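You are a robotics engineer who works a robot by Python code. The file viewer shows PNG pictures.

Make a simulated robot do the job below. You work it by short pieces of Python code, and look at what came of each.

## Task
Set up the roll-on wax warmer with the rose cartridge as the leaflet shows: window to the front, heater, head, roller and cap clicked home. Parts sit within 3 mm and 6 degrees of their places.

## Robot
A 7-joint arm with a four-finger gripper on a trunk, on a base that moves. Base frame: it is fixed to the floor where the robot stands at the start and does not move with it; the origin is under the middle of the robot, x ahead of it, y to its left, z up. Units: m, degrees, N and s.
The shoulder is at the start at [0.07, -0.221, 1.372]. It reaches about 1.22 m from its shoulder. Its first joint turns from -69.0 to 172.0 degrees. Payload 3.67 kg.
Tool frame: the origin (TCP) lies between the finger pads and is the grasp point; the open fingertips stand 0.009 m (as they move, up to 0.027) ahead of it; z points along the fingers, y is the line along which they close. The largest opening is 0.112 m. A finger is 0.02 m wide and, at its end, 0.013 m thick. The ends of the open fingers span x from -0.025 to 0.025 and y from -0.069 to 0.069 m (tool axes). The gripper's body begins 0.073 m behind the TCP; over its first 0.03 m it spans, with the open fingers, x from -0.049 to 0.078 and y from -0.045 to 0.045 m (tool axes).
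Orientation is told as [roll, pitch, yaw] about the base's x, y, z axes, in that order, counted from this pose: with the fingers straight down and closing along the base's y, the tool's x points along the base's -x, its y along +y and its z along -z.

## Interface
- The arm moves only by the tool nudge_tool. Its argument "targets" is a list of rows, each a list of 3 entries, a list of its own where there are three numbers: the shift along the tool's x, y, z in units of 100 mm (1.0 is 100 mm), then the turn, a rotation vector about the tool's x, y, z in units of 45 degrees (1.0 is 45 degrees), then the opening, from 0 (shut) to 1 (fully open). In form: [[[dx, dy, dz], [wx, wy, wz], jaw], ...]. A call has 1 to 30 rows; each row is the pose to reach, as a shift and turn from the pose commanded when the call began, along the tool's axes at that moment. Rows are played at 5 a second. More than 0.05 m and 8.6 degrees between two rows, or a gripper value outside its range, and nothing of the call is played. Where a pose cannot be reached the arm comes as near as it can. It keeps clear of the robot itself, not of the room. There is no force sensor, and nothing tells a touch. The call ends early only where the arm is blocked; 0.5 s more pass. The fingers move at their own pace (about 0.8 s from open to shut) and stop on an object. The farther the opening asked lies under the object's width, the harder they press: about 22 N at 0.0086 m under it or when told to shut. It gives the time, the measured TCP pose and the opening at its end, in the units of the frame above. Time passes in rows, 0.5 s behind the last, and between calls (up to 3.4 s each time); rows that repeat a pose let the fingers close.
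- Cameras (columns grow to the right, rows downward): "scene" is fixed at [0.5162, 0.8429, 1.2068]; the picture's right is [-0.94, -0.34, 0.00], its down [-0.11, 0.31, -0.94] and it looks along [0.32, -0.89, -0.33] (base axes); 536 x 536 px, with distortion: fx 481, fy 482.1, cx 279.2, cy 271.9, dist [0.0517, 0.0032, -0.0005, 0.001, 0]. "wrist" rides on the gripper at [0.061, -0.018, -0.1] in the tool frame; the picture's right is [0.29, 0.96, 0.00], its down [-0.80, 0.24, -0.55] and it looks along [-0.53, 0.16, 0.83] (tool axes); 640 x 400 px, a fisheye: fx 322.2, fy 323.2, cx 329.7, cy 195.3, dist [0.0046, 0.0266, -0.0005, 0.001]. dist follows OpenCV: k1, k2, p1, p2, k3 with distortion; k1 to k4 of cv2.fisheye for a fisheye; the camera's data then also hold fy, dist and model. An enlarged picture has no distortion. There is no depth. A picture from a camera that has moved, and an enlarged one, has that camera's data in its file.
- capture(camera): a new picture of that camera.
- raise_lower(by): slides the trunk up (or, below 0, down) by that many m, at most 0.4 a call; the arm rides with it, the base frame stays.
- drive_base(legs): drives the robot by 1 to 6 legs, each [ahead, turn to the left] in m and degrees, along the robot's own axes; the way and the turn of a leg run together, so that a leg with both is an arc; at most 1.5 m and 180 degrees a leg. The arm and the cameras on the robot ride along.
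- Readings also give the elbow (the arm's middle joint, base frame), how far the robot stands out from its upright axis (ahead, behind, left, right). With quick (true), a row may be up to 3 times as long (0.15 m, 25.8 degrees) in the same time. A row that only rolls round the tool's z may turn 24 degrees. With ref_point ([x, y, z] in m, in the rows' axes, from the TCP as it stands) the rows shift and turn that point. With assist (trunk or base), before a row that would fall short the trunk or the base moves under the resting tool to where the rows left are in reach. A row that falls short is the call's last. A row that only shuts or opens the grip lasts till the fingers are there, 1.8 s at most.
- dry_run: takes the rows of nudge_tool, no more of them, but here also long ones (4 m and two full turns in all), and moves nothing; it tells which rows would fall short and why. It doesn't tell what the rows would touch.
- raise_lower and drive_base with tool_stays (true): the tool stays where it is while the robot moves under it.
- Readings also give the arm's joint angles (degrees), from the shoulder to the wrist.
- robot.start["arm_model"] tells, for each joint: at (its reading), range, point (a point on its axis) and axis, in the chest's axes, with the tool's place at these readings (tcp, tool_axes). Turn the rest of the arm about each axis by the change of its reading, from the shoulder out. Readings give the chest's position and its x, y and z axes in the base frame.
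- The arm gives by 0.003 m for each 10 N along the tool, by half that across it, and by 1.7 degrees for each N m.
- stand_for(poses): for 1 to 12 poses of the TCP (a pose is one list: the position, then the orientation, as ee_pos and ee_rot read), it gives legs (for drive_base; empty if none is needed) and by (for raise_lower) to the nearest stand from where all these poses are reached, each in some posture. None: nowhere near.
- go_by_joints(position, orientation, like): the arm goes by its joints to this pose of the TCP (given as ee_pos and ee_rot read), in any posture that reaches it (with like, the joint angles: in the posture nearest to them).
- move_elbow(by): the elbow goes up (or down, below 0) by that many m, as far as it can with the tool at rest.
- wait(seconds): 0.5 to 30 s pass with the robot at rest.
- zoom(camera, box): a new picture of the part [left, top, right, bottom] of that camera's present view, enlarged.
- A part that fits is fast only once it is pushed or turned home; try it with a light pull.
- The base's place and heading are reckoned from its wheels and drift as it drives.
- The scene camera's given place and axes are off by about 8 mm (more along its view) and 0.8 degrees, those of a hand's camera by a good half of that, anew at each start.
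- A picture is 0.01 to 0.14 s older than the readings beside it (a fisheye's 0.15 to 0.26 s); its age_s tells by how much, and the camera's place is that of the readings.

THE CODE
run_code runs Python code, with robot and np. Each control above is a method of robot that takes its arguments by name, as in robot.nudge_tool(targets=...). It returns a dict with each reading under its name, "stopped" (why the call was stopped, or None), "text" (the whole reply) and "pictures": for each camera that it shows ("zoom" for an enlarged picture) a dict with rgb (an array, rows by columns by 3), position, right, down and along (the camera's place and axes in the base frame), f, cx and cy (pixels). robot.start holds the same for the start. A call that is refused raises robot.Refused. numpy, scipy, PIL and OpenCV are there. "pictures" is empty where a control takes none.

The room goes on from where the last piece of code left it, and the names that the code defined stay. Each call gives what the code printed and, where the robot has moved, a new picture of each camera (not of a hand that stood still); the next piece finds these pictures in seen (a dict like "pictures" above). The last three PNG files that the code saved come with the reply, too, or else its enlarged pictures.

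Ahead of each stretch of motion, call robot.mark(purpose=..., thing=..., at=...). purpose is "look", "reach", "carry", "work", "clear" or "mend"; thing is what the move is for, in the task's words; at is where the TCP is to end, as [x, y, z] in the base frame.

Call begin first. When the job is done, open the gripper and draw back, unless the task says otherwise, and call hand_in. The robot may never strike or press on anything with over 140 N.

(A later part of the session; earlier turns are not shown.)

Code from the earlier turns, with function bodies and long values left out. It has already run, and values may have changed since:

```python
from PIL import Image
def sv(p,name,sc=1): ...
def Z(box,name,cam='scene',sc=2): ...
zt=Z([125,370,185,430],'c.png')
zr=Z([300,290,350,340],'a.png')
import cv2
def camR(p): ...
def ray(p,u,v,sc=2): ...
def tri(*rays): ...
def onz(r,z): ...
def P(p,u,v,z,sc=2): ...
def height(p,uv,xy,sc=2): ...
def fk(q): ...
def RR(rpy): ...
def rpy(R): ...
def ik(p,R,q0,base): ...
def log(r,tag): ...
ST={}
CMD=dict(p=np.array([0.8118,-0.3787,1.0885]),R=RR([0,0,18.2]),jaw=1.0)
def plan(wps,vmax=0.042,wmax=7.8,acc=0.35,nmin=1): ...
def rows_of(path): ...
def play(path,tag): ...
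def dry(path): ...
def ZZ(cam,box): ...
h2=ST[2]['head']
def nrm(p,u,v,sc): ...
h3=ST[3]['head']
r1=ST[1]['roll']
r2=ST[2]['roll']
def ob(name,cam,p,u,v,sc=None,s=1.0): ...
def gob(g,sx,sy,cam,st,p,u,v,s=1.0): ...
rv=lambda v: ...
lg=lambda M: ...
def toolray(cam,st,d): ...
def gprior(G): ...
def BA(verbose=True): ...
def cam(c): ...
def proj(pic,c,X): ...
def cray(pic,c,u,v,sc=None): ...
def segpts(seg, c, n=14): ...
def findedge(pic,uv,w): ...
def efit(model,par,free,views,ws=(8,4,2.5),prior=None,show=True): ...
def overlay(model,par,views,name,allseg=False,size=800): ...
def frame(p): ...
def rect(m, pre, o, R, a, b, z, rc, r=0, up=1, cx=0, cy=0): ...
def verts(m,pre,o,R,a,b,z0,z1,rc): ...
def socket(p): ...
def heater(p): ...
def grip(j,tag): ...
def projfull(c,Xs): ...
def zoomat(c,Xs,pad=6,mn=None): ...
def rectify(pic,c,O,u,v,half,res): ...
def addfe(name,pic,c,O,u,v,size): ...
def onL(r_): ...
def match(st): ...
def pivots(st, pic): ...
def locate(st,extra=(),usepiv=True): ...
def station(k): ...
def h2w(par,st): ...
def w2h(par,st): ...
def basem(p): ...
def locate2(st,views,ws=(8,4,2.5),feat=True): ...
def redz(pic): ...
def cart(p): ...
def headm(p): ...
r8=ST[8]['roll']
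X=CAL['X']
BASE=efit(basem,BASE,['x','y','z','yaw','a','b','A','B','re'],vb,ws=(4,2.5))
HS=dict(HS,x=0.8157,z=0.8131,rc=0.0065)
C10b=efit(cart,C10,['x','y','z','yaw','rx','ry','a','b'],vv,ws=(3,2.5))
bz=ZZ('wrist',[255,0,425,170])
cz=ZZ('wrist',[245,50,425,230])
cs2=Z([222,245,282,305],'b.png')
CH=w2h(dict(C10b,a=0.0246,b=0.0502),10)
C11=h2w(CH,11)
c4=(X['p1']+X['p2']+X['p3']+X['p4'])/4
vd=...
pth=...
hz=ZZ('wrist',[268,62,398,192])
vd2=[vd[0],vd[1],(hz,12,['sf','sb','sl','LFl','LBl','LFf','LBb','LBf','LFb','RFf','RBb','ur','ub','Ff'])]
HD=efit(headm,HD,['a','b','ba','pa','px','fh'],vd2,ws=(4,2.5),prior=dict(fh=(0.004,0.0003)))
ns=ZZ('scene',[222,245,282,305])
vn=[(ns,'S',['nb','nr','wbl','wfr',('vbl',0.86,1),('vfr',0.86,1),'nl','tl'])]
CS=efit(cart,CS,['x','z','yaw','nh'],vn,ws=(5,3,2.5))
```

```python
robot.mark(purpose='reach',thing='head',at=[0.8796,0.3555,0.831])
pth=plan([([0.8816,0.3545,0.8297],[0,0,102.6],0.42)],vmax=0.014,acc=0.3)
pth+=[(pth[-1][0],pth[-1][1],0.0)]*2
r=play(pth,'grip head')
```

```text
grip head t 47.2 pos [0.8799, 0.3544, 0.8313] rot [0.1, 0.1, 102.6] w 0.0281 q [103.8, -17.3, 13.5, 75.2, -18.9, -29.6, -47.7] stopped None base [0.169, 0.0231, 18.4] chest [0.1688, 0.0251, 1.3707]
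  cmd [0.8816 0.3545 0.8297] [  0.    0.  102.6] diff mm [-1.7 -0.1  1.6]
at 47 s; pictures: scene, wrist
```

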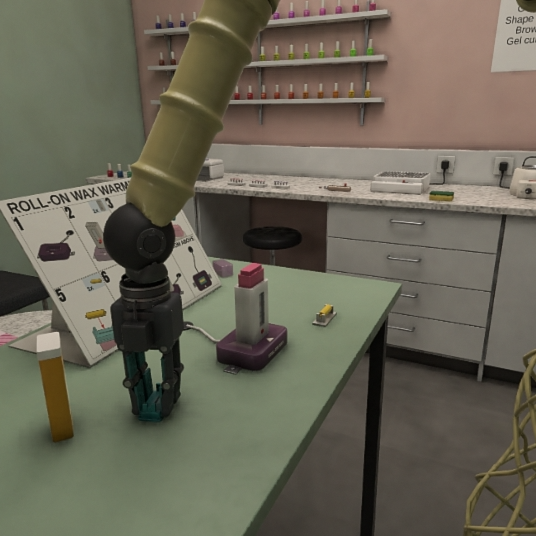

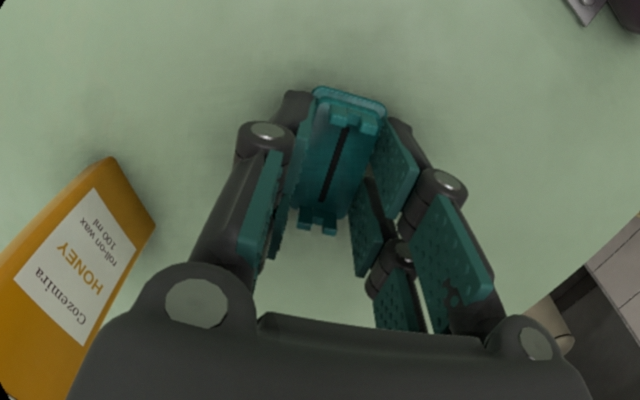

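```python
station(13)
hz=ZZ('wrist',[255,78,420,243]);Z([120,365,190,435],'b.png')
HH=dict(HD,x=0,y=0,z=-0.032,yaw=0,rx=0,ry=0)
nh=['sf','sb','sl','LFl','LBl','LFf','LBb','RFf','RBb','RFl','RBl','ur']
H13=efit(headm,HH,['x','y','z','yaw','rx','ry'],[(hz,0,nh)],ws=(8,4,2.5),prior=dict(rx=(0,0.5),ry=(0,0.5)))
overlay(headm,H13,[(hz,0,nh)],'a.png',False,1000)
```

```text
{'x': 0.0001, 'y': 0.0008, 'z': -0.0321, 'yaw': 0.0213, 'a': 0.0339, 'b': 0.0596, 'fh': 0.0037, 'ba': 0.0282, 'bb': 0.053, 'h': 0.0125, 'sa': 0.003, 'sb': 0.0379, 'pa': 0.0063, 'pb': 0.0038, 'px': 0.0057, 'py': 0.0248, 'ph': 0.0254, 'rx': 0.6864, 'ry': -0.6501}
  [('0', 'sf', -0.03, 0.02), ('0', 'sb', 0.03, 0.02), ('0', 'sl', -0.06, 0.02), ('0', 'LFl', 0.03, 0.02), ('0', 'LBl', 0.03, 0.02), ('0', 'LFf', -0.03, 0.02), ('0', 'LBb', 0.02, 0.02), ('0', 'RFf', -0.0, 0.02), ('0', 'RBb', 0.08, 0.12), ('0', 'RFl', -0.03, 0.03), ('0', 'RBl', -0.01, 0.03), ('0', 'ur', 0.0, 0.02)]
at 47 s; pictures: b.png, a.png
```

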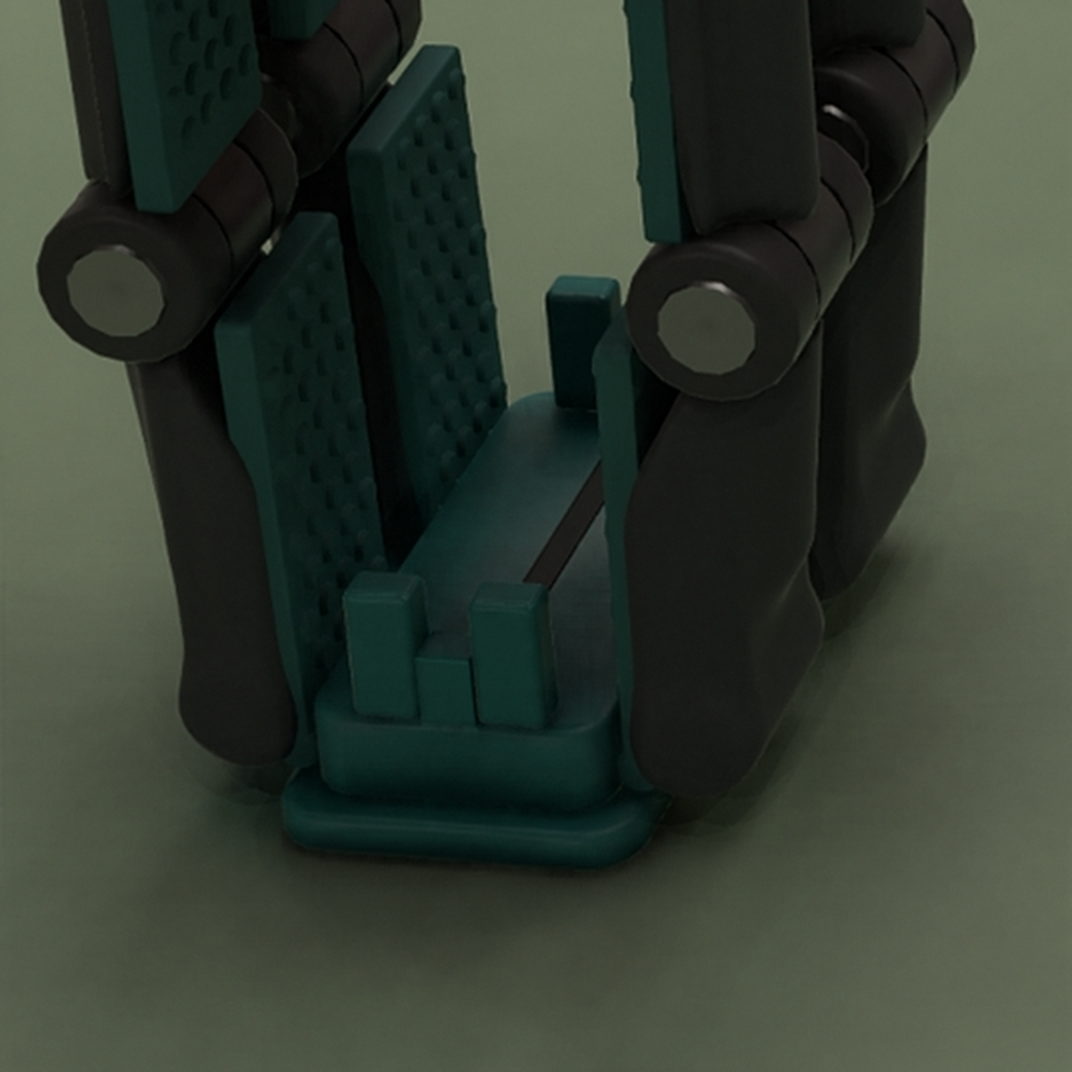

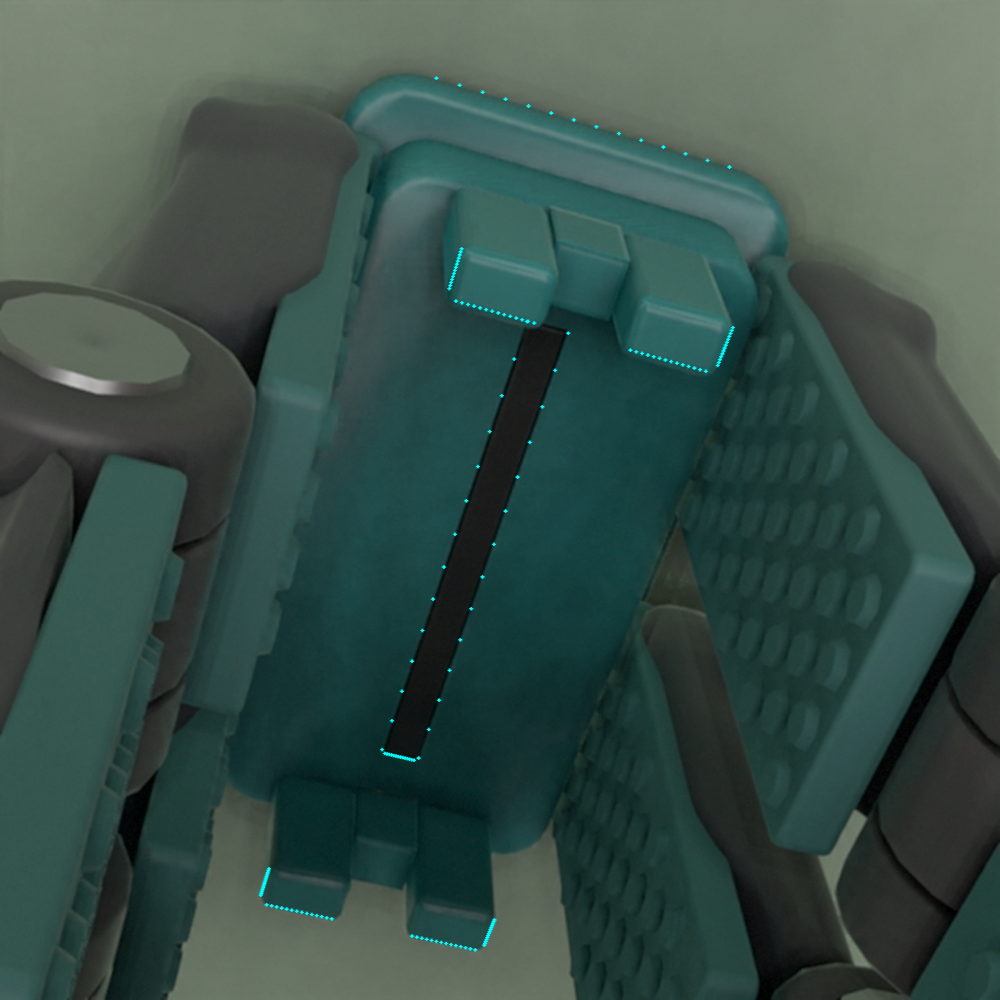

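```python
robot.mark(purpose='carry',thing='head',at=[0.8153,0.1524,0.992])
pth=plan([([0.881,0.353,0.86],[0,0,102.6],None),([0.862,0.295,0.965],[0,0,97],None),([0.826,0.183,1.014],[0,0,87.5],None),([0.8166,0.1518,0.9912],[0,0,85.0],None)],vmax=0.032,acc=0.14)
print([(p[0].round(3)) for p in pth])
r=play(pth,'head over neck')
```

```text
[array([0.882, 0.354, 0.832]), array([0.882, 0.354, 0.838]), array([0.881, 0.354, 0.848]), array([0.881, 0.353, 0.863]), array([0.88 , 0.349, 0.881]), array([0.877, 0.341, 0.902]), array([0.873, 0.328, 0.925]), array([0.867, 0.311, 0.949]), array([0.86 , 0.289, 0.97 ]), array([0.852, 0.265, 0.986]), array([0.844, 0.239, 1.   ]), array([0.836, 0.215, 1.009]), array([0.829, 0.193, 1.013]), array([0.824, 0.176, 1.012]), array([0.82 , 0.165, 1.004]), array([0.818, 0.157, 0.997]), array([0.817, 0.153, 0.993]), array([0.817, 0.152, 0.991])]
head over neck t 51.1 pos [0.8137, 0.1515, 0.9929] rot [0.0, 0.1, 85.3] w 0.0281 q [128.6, -7.2, 10.9, 112.2, -14.8, -16.8, -40.5] stopped None base [0.169, 0.0231, 18.4] chest [0.1692, 0.0253, 1.3707]
  cmd [0.8166 0.1518 0.9912] [ 0.  0. 85.] diff mm [-2.9 -0.3  1.7]
at 51 s; pictures: scene, wrist
```

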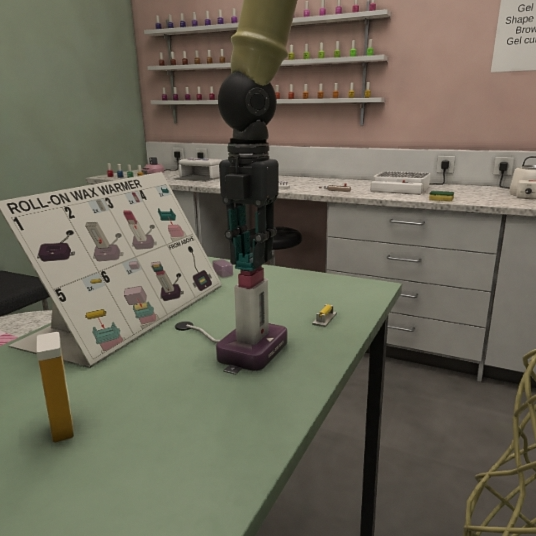

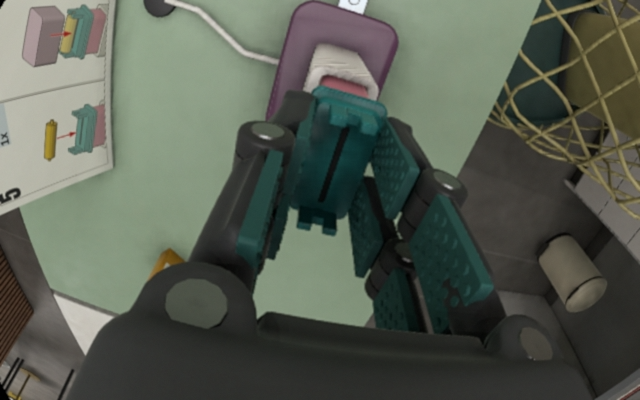

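```python
station(14);locate(14)
bz=ZZ('wrist',[260,0,410,150]);hz=ZZ('wrist',[255,78,420,243]);hf=ZZ('wrist',[300,40,390,130]);hs=ZZ('scene',[222,235,282,295])
locate2(14,[(bz,basem(BASE),['ur',('tf',0,0.5),('ub',0,0.55)]),(hf,heater(HS),['ir',('vfr',0.3,0.9)])],ws=(6,4,2.5))
Hw=h2w(H13,14)
vv=[(hz,14,nh),(hs,'S',['ul','uf','LBvbl'])]
H14=efit(headm,Hw,['x','y','z','yaw','rx','ry'],vv,ws=(5,3,2.5))
print(w2h(H14,14))
overlay(headm,H14,[vv[0],vv[1]],'a.png')
vn=[(ns,'S',['nb','nr','wbl','wfr',('vbl',0.86,1),('vfr',0.86,1)]),(hf,14,[('vfr',0.86,0.93)])]
overlay(cart,CS,[(hf,14,[]),(hs,'S',[])],'b.png',True)
```

```text
st 14 [0.8145 0.1534 0.9924] [-0.2  -0.02 85.36] vs cmd mm [-2.14  1.6   1.19] deg [ 0.   -0.2   0.36] sd [0.3  0.5  0.26]
   [('Larr', 0.2), ('L56', 0.2), ('L5a', 0.2), ('L5b', 0.5), ('L5c', 1.5), ('L5d', 0.5), ('L5e', 0.2), ('piv', 1.2), ('piv', 0.5)]
st 14 [0.8149 0.1529 0.9921] [-0.15 -0.27 85.35] vs cmd mm [-1.74  1.13  0.92] deg [ 0.25 -0.17  0.35] sd [0.14 0.13 0.15]
   ([0.3, 0.3, 0.3, 0.5, 0.5, 0.4, 0.7, 1.1, 0.9], [('ur', -0.07, 0.06), ('tf', -0.17, 0.06), ('ub', 0.2, 0.05), ('ir', 0.06, 0.02), ('vfr', 0.01, 0.09)])
{'x': 0.8151, 'y': 0.1539, 'z': 0.9599, 'yaw': -4.5486, 'a': 0.0339, 'b': 0.0596, 'fh': 0.0037, 'ba': 0.0282, 'bb': 0.053, 'h': 0.0125, 'sa': 0.003, 'sb': 0.0379, 'pa': 0.0063, 'pb': 0.0038, 'px': 0.0057, 'py': 0.0248, 'ph': 0.0254, 'rx': 0.3547, 'ry': -0.9117}
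  [('14', 'sf', -0.04, 0.02), ('14', 'sb', 0.02, 0.03), ('14', 'sl', -0.04, 0.01), ('14', 'LFl', 0.06, 0.02), ('14', 'LBl', 0.05, 0.03), ('14', 'LFf', -0.02, 0.01), ('14', 'LBb', -0.06, 0.02), ('14', 'RFf', -0.08, 0.01), ('14', 'RBb', 0.09, 0.05), ('14', 'RFl', 0.02, 0.03), ('14', 'RBl', 0.04, 0.03), ('14', 'ur', -0.02, 0.02), ('S', 'ul', -0.04, 0.06), ('S', 'uf', 0.06, 0.15), ('S', 'LBvbl', -0.33, 0.05)]
{'x': np.float64(7.632296742219356e-05), 'y': np.float64(0.0008199699174227176), 'z': np.float64(-0.0321839971134605), 'yaw': np.float64(0.106735624631261), 'a': np.float64(0.03387190422523378), 'b': np.float64(0.05959692072737346), 'fh': np.float64(0.0036650051205316453), 'ba': np.float64(0.028225385831971973), 'bb': 0.053, 'h': np.float64(0.012522630741122392), 'sa': np.float64(0.003030106868530222), 'sb': np.float64(0.03788616367557989), 'pa': np.float64(0.006292898310020257), 'pb': np.float64(0.003818562175459524), 'px': np.float64(0.005736476650107027), 'py': np.float64(0.02481883516155191), 'ph': np.float64(0.025356469477958887), 'rx': np.float64(0.08972272476156769), 'ry': np.float64(-0.7657142967684758)}
at 51 s; pictures: a.png, b.png
```

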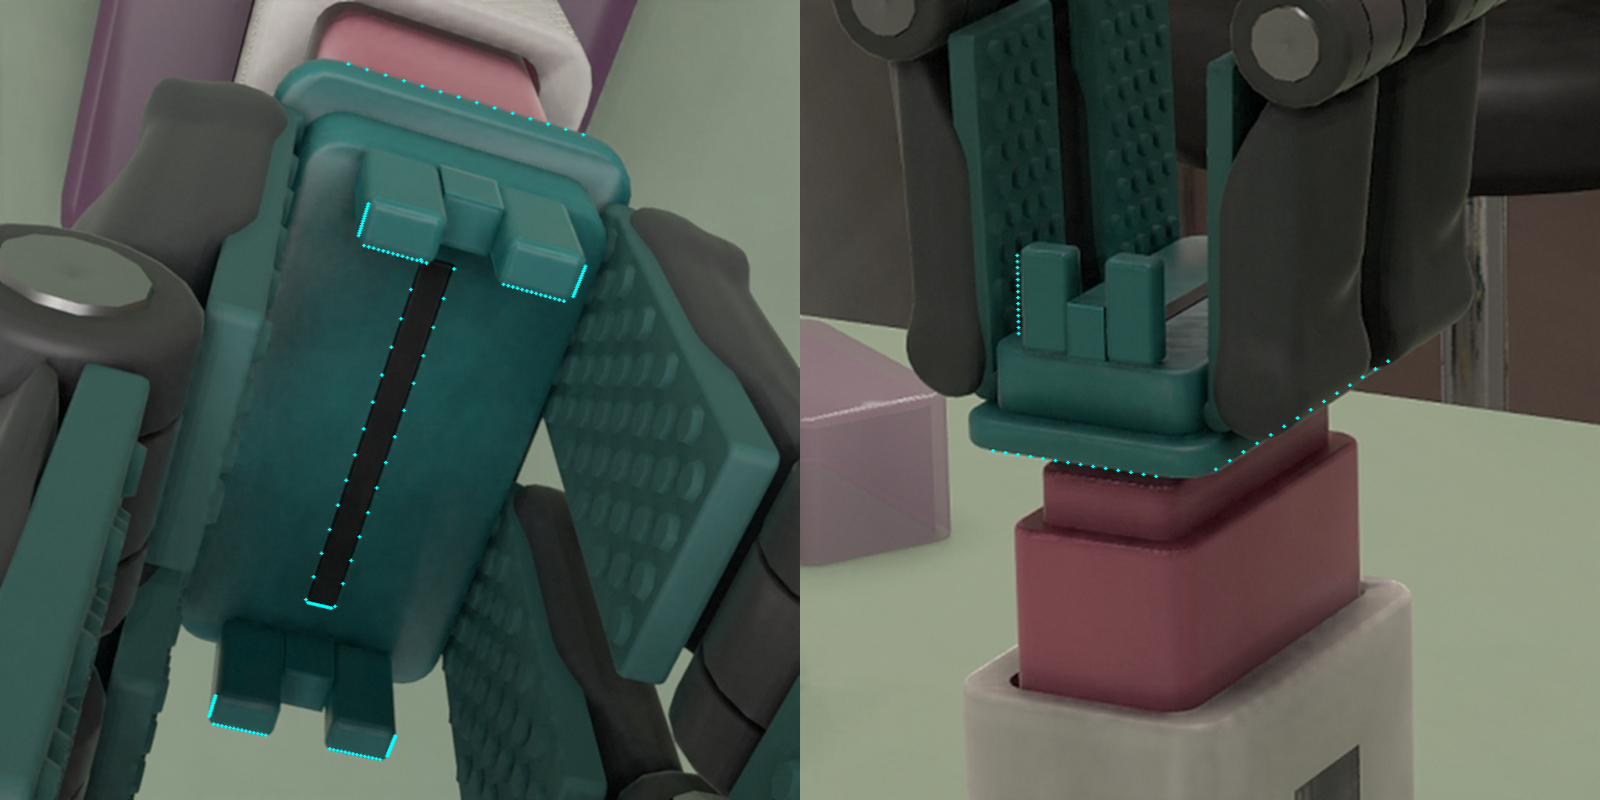

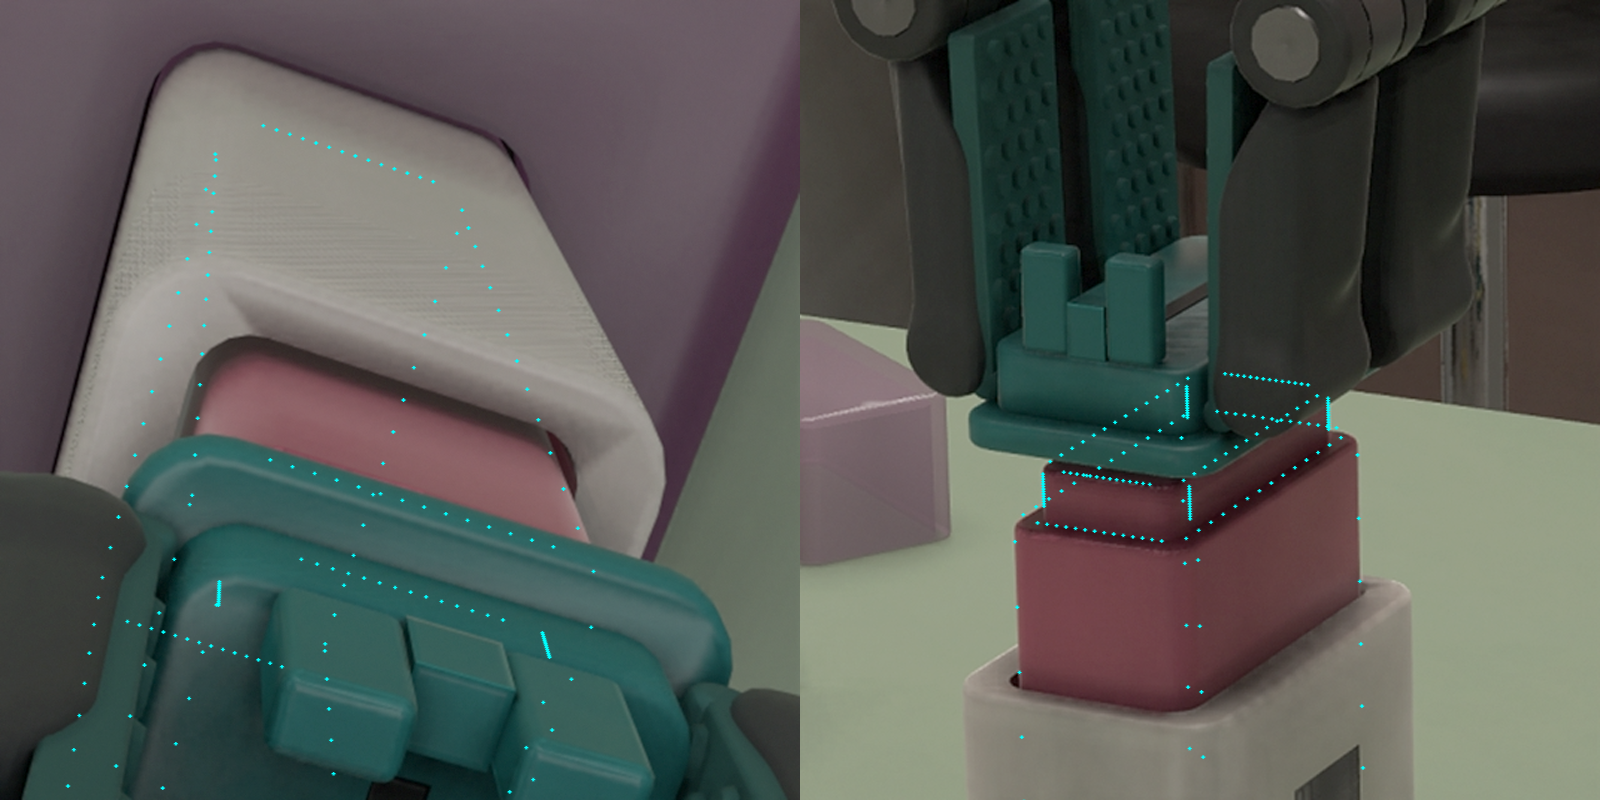

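```python
robot.mark(purpose='work',thing='head',at=[0.8156,0.1523,0.9815])
Rp=rv(np.radians([0,0.6,0]))@RR([0,0,84.7])
pth=plan([([0.8173,0.1511,0.9885],Rp,None),([0.8172,0.1511,0.974],Rp,None)],vmax=0.0035,acc=0.6)
pth.append(pth[-1])
r=play(pth,'press head')
```

```text
press head t 52.8 pos [0.8147, 0.1509, 0.9809] rot [0.6, 0.1, 84.8] w 0.0281 q [127.1, -6.8, 10.8, 111.2, -14.8, -16.7, -40.5] stopped None base [0.169, 0.0231, 18.4] chest [0.1684, 0.0248, 1.3707]
  cmd [0.8172 0.1511 0.974 ] [ 0.6   0.06 84.7 ] diff mm [-2.5 -0.2  6.9]
at 53 s; pictures: scene, wrist
```

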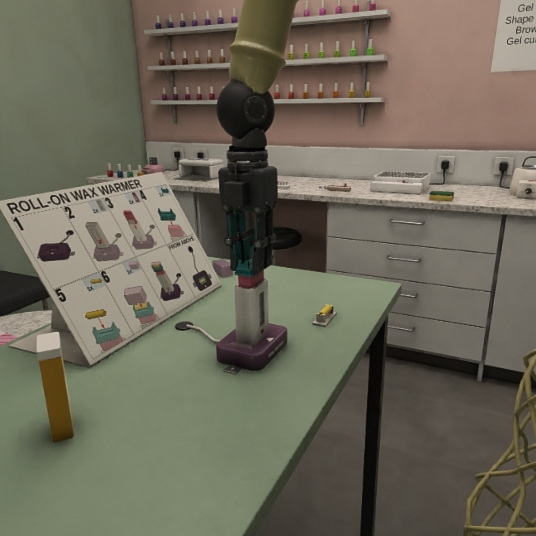

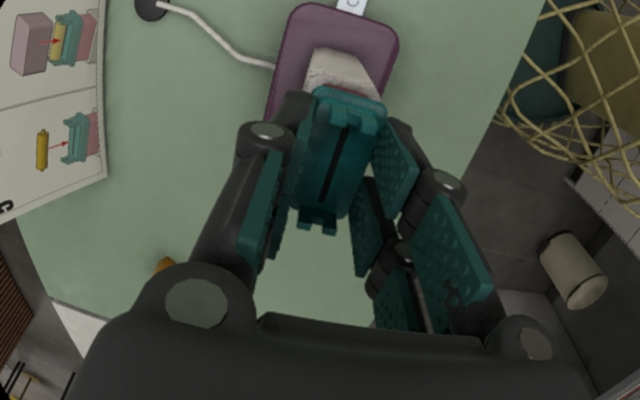

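```python
station(15);locate(15)
bz=ZZ('wrist',[260,0,410,150]);hz=ZZ('wrist',[255,78,420,243]);hs=Z([222,235,282,295],'b.png')
locate2(15,[(bz,basem(BASE),['ur',('tf',0,0.5),('ub',0,0.5)])],ws=(6,4,2.5))
Hw=h2w(w2h(H14,14),15)
vv=[(hz,15,nh),(hs,'S',['ul','LBr','LFr'])]
H15=efit(headm,Hw,['x','y','z','yaw','rx','ry'],vv,ws=(5,3,2.5))
overlay(headm,H15,[vv[0],vv[1]],'a.png')
hs15=hs
```

```text
st 15 [0.8155 0.1521 0.9813] [ 0.52  0.02 84.77] vs cmd mm [-1.66  1.03  7.28] deg [ 0.03 -0.08  0.07] sd [0.27 0.43 0.22]
   [('Larr', 0.5), ('L56', 0.4), ('L5a', 0.4), ('L5b', 0.1), ('L5c', 0.3), ('L5d', 0.4), ('L5e', 0.4), ('piv', 0.7), ('piv', 0.4)]
st 15 [0.8159 0.1519 0.9811] [ 0.48  0.01 84.85] vs cmd mm [-1.32  0.83  7.13] deg [ 0.04 -0.12  0.15] sd [0.16 0.27 0.16]
   ([0.9, 0.6, 0.3, 0.3, 0.4, 0.4, 0.3, 0.3, 1.1], [('ur', -0.05, 0.03), ('tf', -0.06, 0.12), ('ub', 0.11, 0.08)])
{'x': 0.8157, 'y': 0.1527, 'z': 0.949, 'yaw': -5.079, 'a': 0.0339, 'b': 0.0596, 'fh': 0.0037, 'ba': 0.0282, 'bb': 0.053, 'h': 0.0125, 'sa': 0.003, 'sb': 0.0379, 'pa': 0.0063, 'pb': 0.0038, 'px': 0.0057, 'py': 0.0248, 'ph': 0.0254, 'rx': 0.0376, 'ry': -0.1573}
  [('15', 'sf', -0.03, 0.03), ('15', 'sb', 0.03, 0.03), ('15', 'sl', -0.07, 0.02), ('15', 'LFl', 0.06, 0.02), ('15', 'LBl', 0.03, 0.02), ('15', 'LFf', -0.0, 0.01), ('15', 'LBb', -0.03, 0.02), ('15', 'RFf', -0.08, 0.02), ('15', 'RBb', 0.12, 0.05), ('15', 'RFl', 0.0, 0.02), ('15', 'RBl', 0.03, 0.03), ('15', 'ur', -0.0, 0.05), ('S', 'ul', 0.09, 0.05), ('S', 'LBr', 0.0, 0.04), ('S', 'LFr', -0.09, 0.12)]
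at 53 s; pictures: b.png, a.png
```

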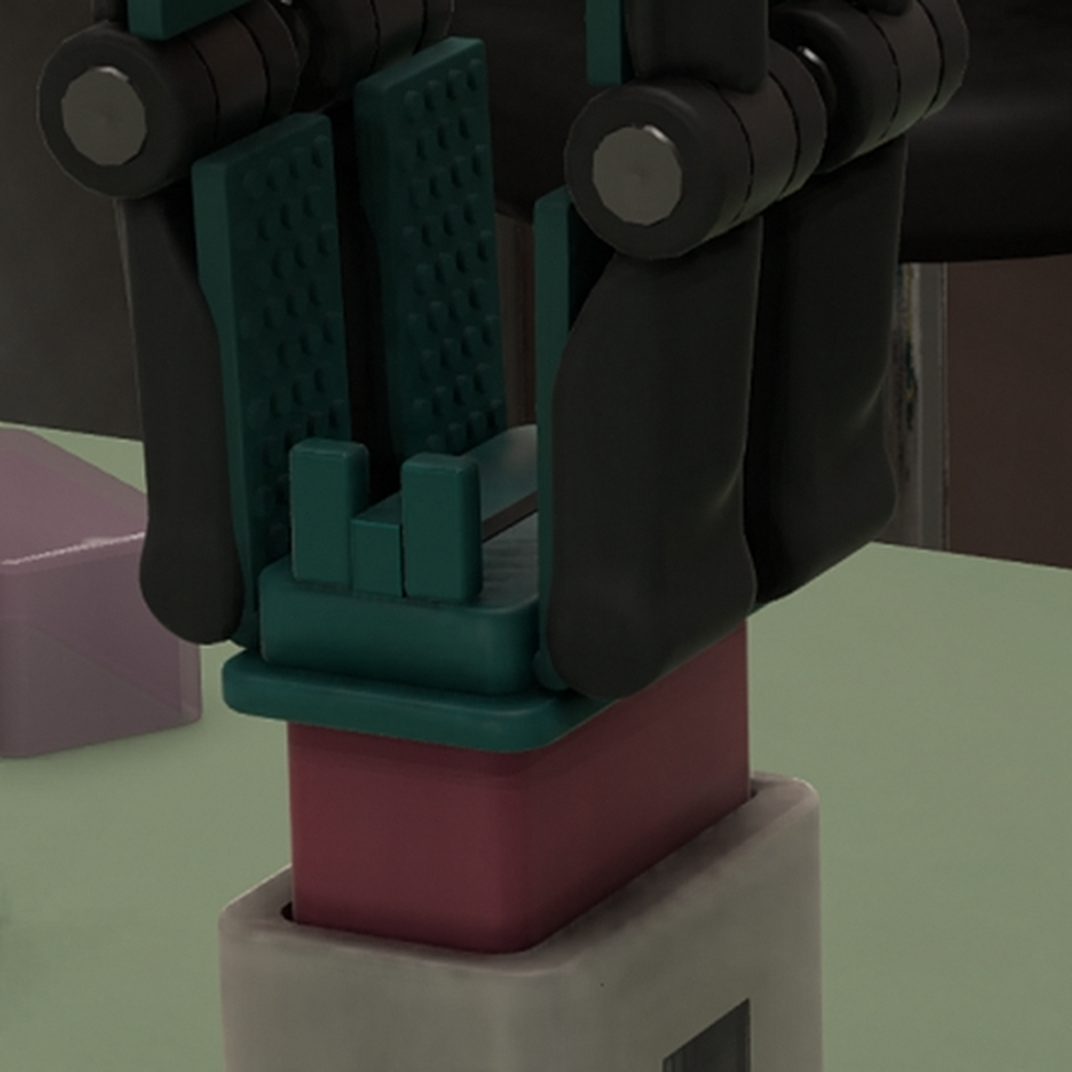

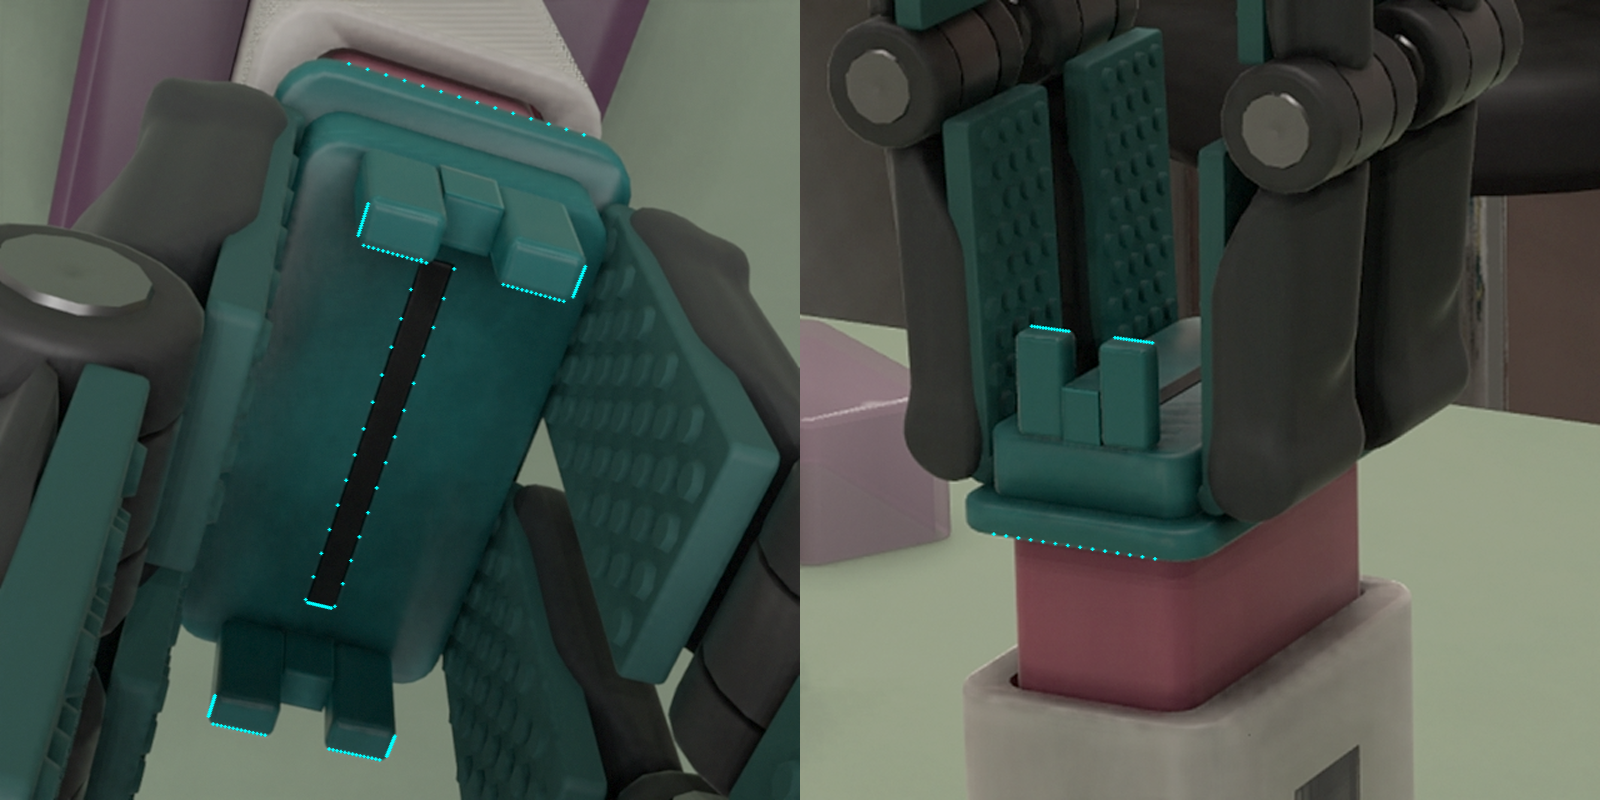

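```python
wA=ZZ('scene',[222,265,282,325])
robot.mark(purpose='work',thing='head',at=[0.8157,0.152,0.983])
r=play(plan([([0.8172,0.1511,0.9822],Rp,None)],vmax=0.005,acc=0.6),'pull head')
wB=ZZ('scene',[222,265,282,325]);hs=ZZ('scene',[222,235,282,295])
def gam(p): return (255*(p['rgb']/255.)**0.6).astype(np.uint8)
Image.fromarray(np.hstack([gam(wA),gam(wB)])).resize((1608,804),Image.LANCZOS).save('a.png')
def shift(A,B,box):
    x0,y0,x1,y1=box;a=A['rgb'].astype(np.float32).mean(2);b=B['rgb'].astype(np.float32).mean(2)
    cc=cv2.matchTemplate(b[y0-20:y1+20,x0-8:x1+8],a[y0:y1,x0:x1],cv2.TM_CCOEFF_NORMED);iy,ix=np.unravel_index(cc.argmax(),cc.shape)
    return ix-8,iy-20,round(float(cc.max()),2)
print('head',shift(hs15,hs,(140,215,240,300)),'mm/px',0.80/hs['f']*1000)
```

```text
pull head t 54.1 pos [0.815, 0.1524, 0.984] rot [0.7, -0.1, 84.9] w 0.0281 q [127.4, -6.6, 10.9, 111.4, -14.8, -16.9, -40.5] stopped None base [0.169, 0.0231, 18.4] chest [0.1695, 0.0258, 1.3701]
  cmd [0.8172 0.1511 0.9822] [ 0.6   0.06 84.7 ] diff mm [-2.2  1.3  1.8]
head (np.int64(-1), np.int64(-9), 0.98) mm/px 0.18618073494845122
at 54 s; pictures: scene, wrist, a.png
```

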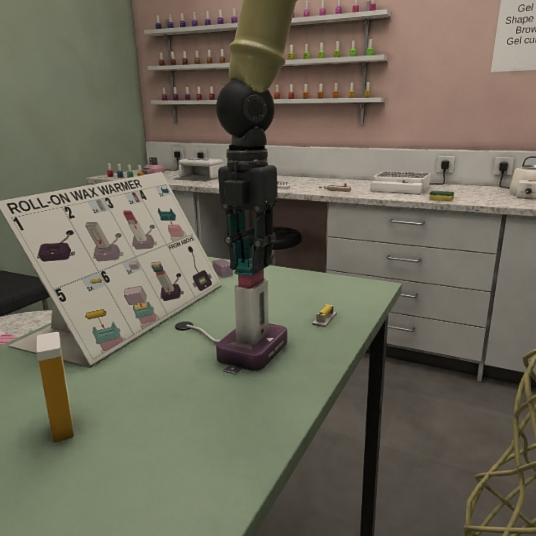

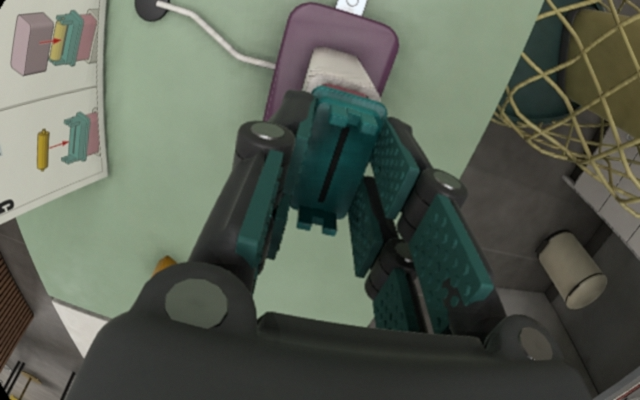

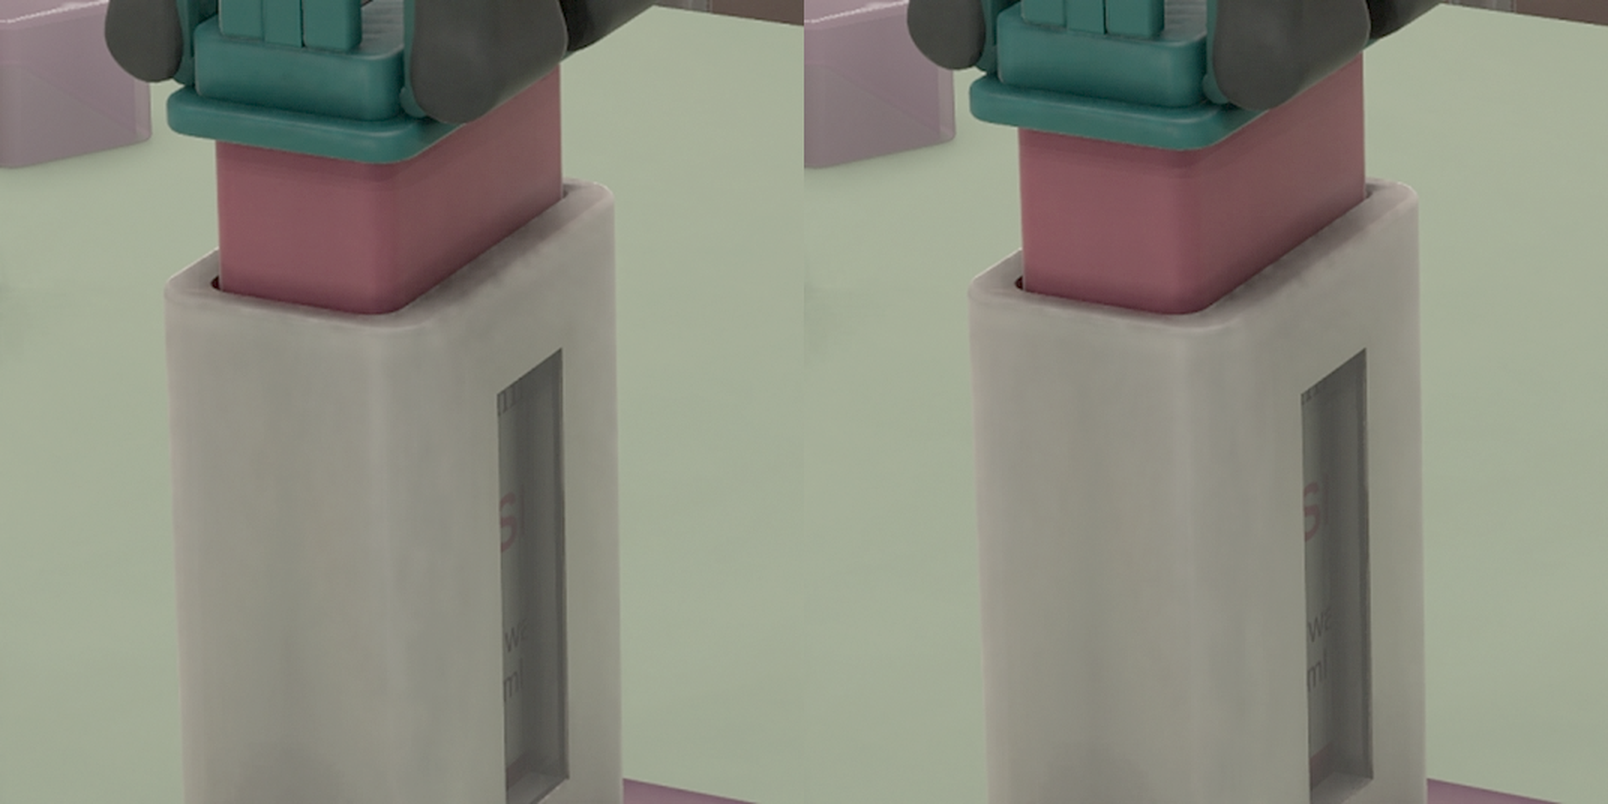

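```python
def rollm(p):
    m={};o,R=frame(p);L=p['L']/2
    for n,out in(('f',[-1,0,0.01]),('b',[1,0,0.01])):
        m['c'+n]=(o+R@[0,-L+0.001,0],o+R@[0,L-0.001,0],p['r'],R@out)
        m['pl'+n]=(o+R@[0,L+0.001,0],o+R@[0,p['PL']/2,0],p['pr'],R@out);m['pr'+n]=(o+R@[0,-L-0.001,0],o+R@[0,-p['PL']/2,0],p['pr'],R@out)
    for n,s in(('L',1),('R',-1)):
        for k in range(12):
            a,b=np.radians([30*k-12,30*k+12])
            m[f'e{n}{k}']=(o+R@[p['r']*np.sin(a),s*L,p['r']*np.cos(a)],o+R@[p['r']*np.sin(b),s*L,p['r']*np.cos(b)],0,R@[0,s,0])
    return m
q4=(X['q1']+X['q2']+X['q3']+X['q4'])/4;dq=X['q3']+X['q4']-X['q1']-X['q2'];print(q4,np.degrees(np.arctan2(-dq[0],dq[1])),np.linalg.norm(dq)/2,np.linalg.norm(X['q1']-X['q2']))
print('pin -y',tri(cray(r1,1,427,487),cray(r8,8,273,594),cray(r2,2,735,38)))
print('pin +y',tri(cray(zr,'S',443,562),cray(r2,2,390,690)))
RO=dict(x=q4[0],y=q4[1],z=0.8165,yaw=-5.3,r=0.0068,L=0.043,pr=0.0018,PL=0.053)
vr=[(zr,'S',[('cf',0.1,0.8),('cb',0.1,0.8)]),(r1,1,[('cf',0.1,0.9),('cb',0.1,0.9)]),(r2,2,['cf','cb']),(r8,8,['cf','cb'])]
RO=efit(rollm,RO,['x','z','yaw','r'],vr,ws=(10,6,3))
overlay(rollm,RO,vr[:2],'a.png',True);overlay(rollm,RO,vr[2:],'b.png',True)
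```

```text
[ 0.7298 -0.0199  0.8205] -5.16800638560379 0.04956762492349725 0.011426440321092133
pin -y (array([ 0.7271, -0.0463,  0.8171]), [0.00045947882677877547, 0.00028721084316231106, 0.00027517472661626183])
pin +y (array([0.7315, 0.0067, 0.8173]), [0.0001369814422272032, 0.00013698144222695766])
{'x': 0.7295, 'y': -0.0199, 'z': 0.8167, 'yaw': -5.1269, 'r': 0.007, 'L': 0.043, 'pr': 0.0018, 'PL': 0.053}
  [('S', 'cf', -0.04, 0.02), ('S', 'cb', -0.04, 0.02), ('1', 'cf', -0.22, 0.21), ('1', 'cb', -0.06, 0.02), ('2', 'cf', 0.08, 0.02), ('2', 'cb', 0.03, 0.02), ('8', 'cf', 0.05, 0.03), ('8', 'cb', 0.12, 0.05)]
at 54 s; pictures: a.png, b.png
```

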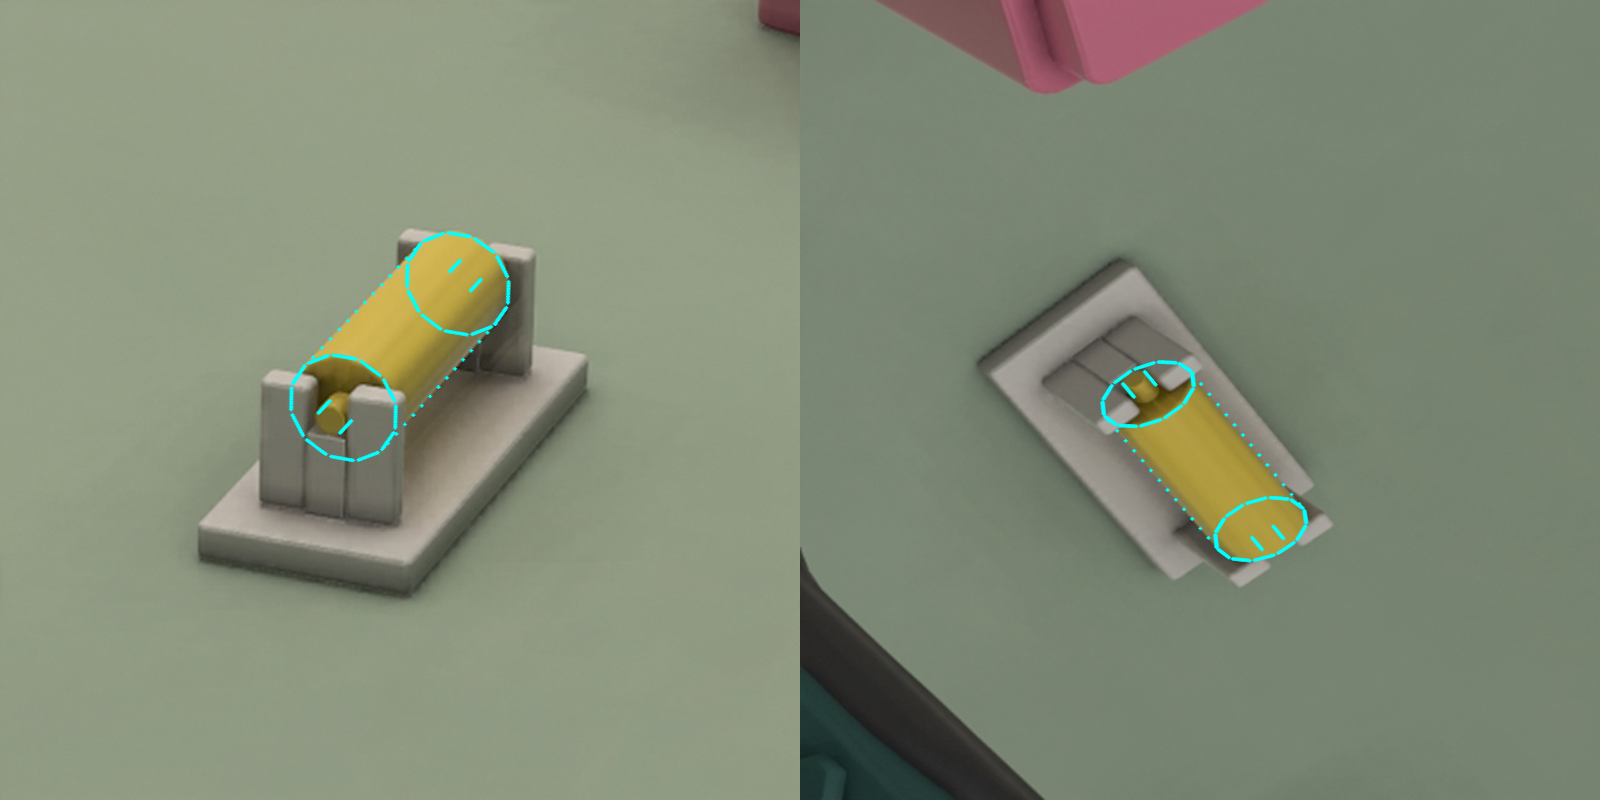

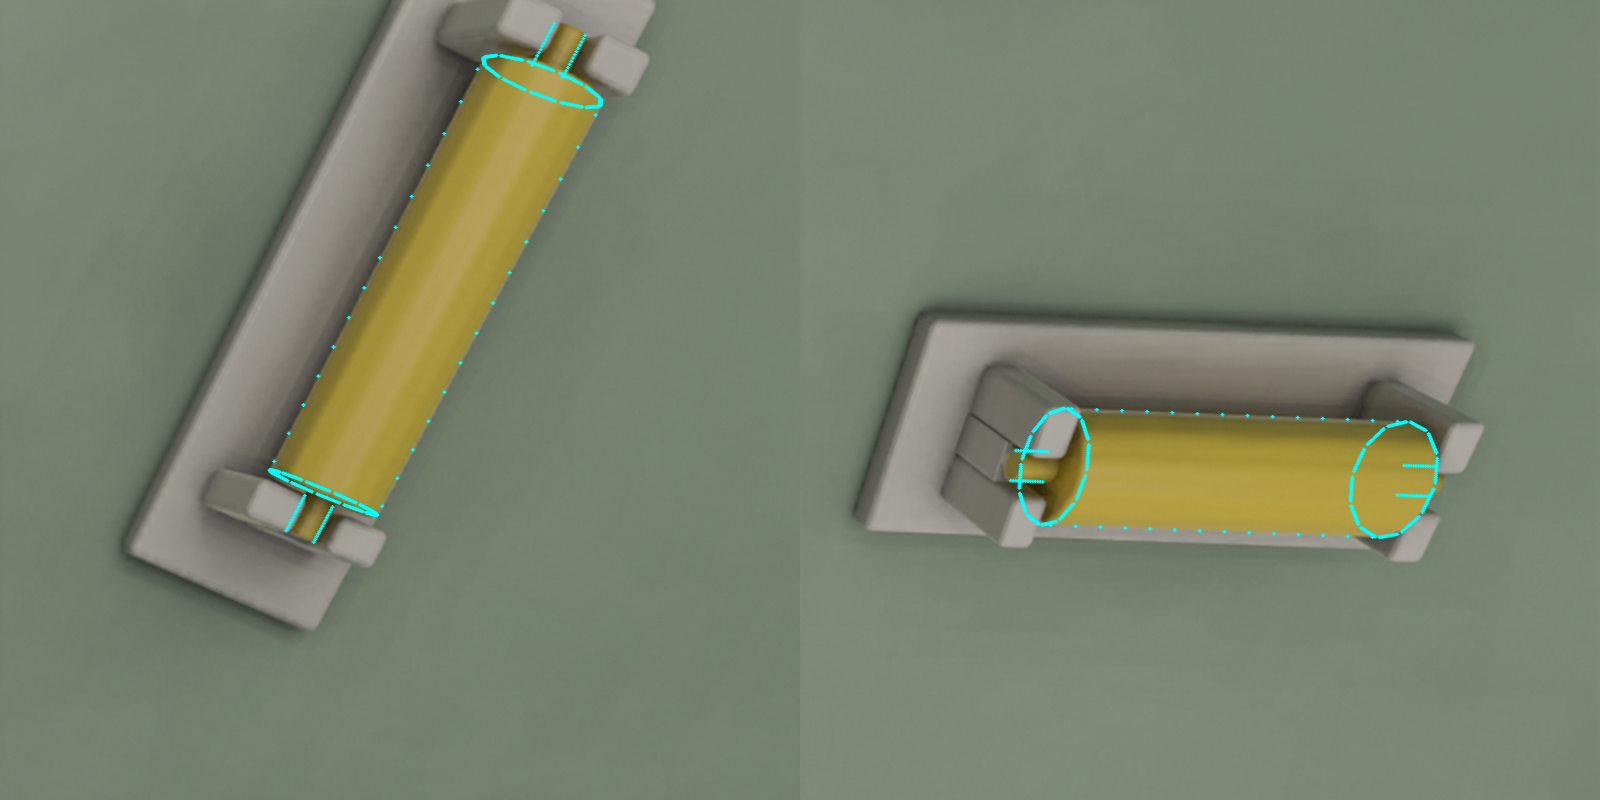

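```python
robot.mark(purpose='clear',thing='head',at=[0.816,0.152,1.012])
r=play([(np.array([0.8172,0.1511,0.9795]),Rp,0.0)]+[(np.array([0.8172,0.1511,0.9795]),Rp,0.42)]*2,'release head')
robot.mark(purpose='reach',thing='roller',at=[0.7317,0.0048,0.838])
pth=plan([([0.8165,0.150,1.005],[0,0,84.8],0.42),([0.795,0.11,1.018],[0,0,84.8],0.38),([0.742,0.02,0.94],[0,0,84.8],0.32),([0.733,0.0042,0.864],[0,0,84.8],0.32)],vmax=0.034,acc=0.17)
print([(p[0].round(3)) for p in pth])
r=play(pth,'above roller')
```

```text
release head t 54.9 pos [0.8166, 0.1519, 0.9817] rot [0.7, 0.0, 84.9] w 0.0469 q [127.1, -6.7, 10.9, 111.3, -14.8, -16.9, -40.5] stopped None base [0.169, 0.0231, 18.4] chest [0.1693, 0.0258, 1.3701]
  cmd [0.8172 0.1511 0.9795] [ 0.6   0.06 84.7 ] diff mm [-0.6  0.8  2.2]
[array([0.817, 0.151, 0.982]), array([0.817, 0.151, 0.99 ]), array([0.817, 0.15 , 1.003]), array([0.81 , 0.137, 1.013]), array([0.799, 0.117, 1.018]), array([0.785, 0.092, 1.014]), array([0.77 , 0.067, 1.   ]), array([0.757, 0.045, 0.979]), array([0.746, 0.027, 0.954]), array([0.74 , 0.016, 0.929]), array([0.736, 0.009, 0.906]), array([0.734, 0.006, 0.888]), array([0.733, 0.005, 0.875]), array([0.733, 0.004, 0.867]), array([0.733, 0.004, 0.864])]
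above roller t 58.2 pos [0.7308, 0.0036, 0.8638] rot [0.1, -0.2, 84.9] w 0.036 q [116.2, -5.0, -0.1, 123.5, -19.3, 7.8, -43.0] stopped None base [0.169, 0.0231, 18.4] chest [0.1695, 0.0258, 1.3701]
  cmd [0.733  0.0042 0.864 ] [ 0.   0.  84.8] diff mm [-2.2 -0.6 -0.2]
at 58 s; pictures: scene, wrist
```

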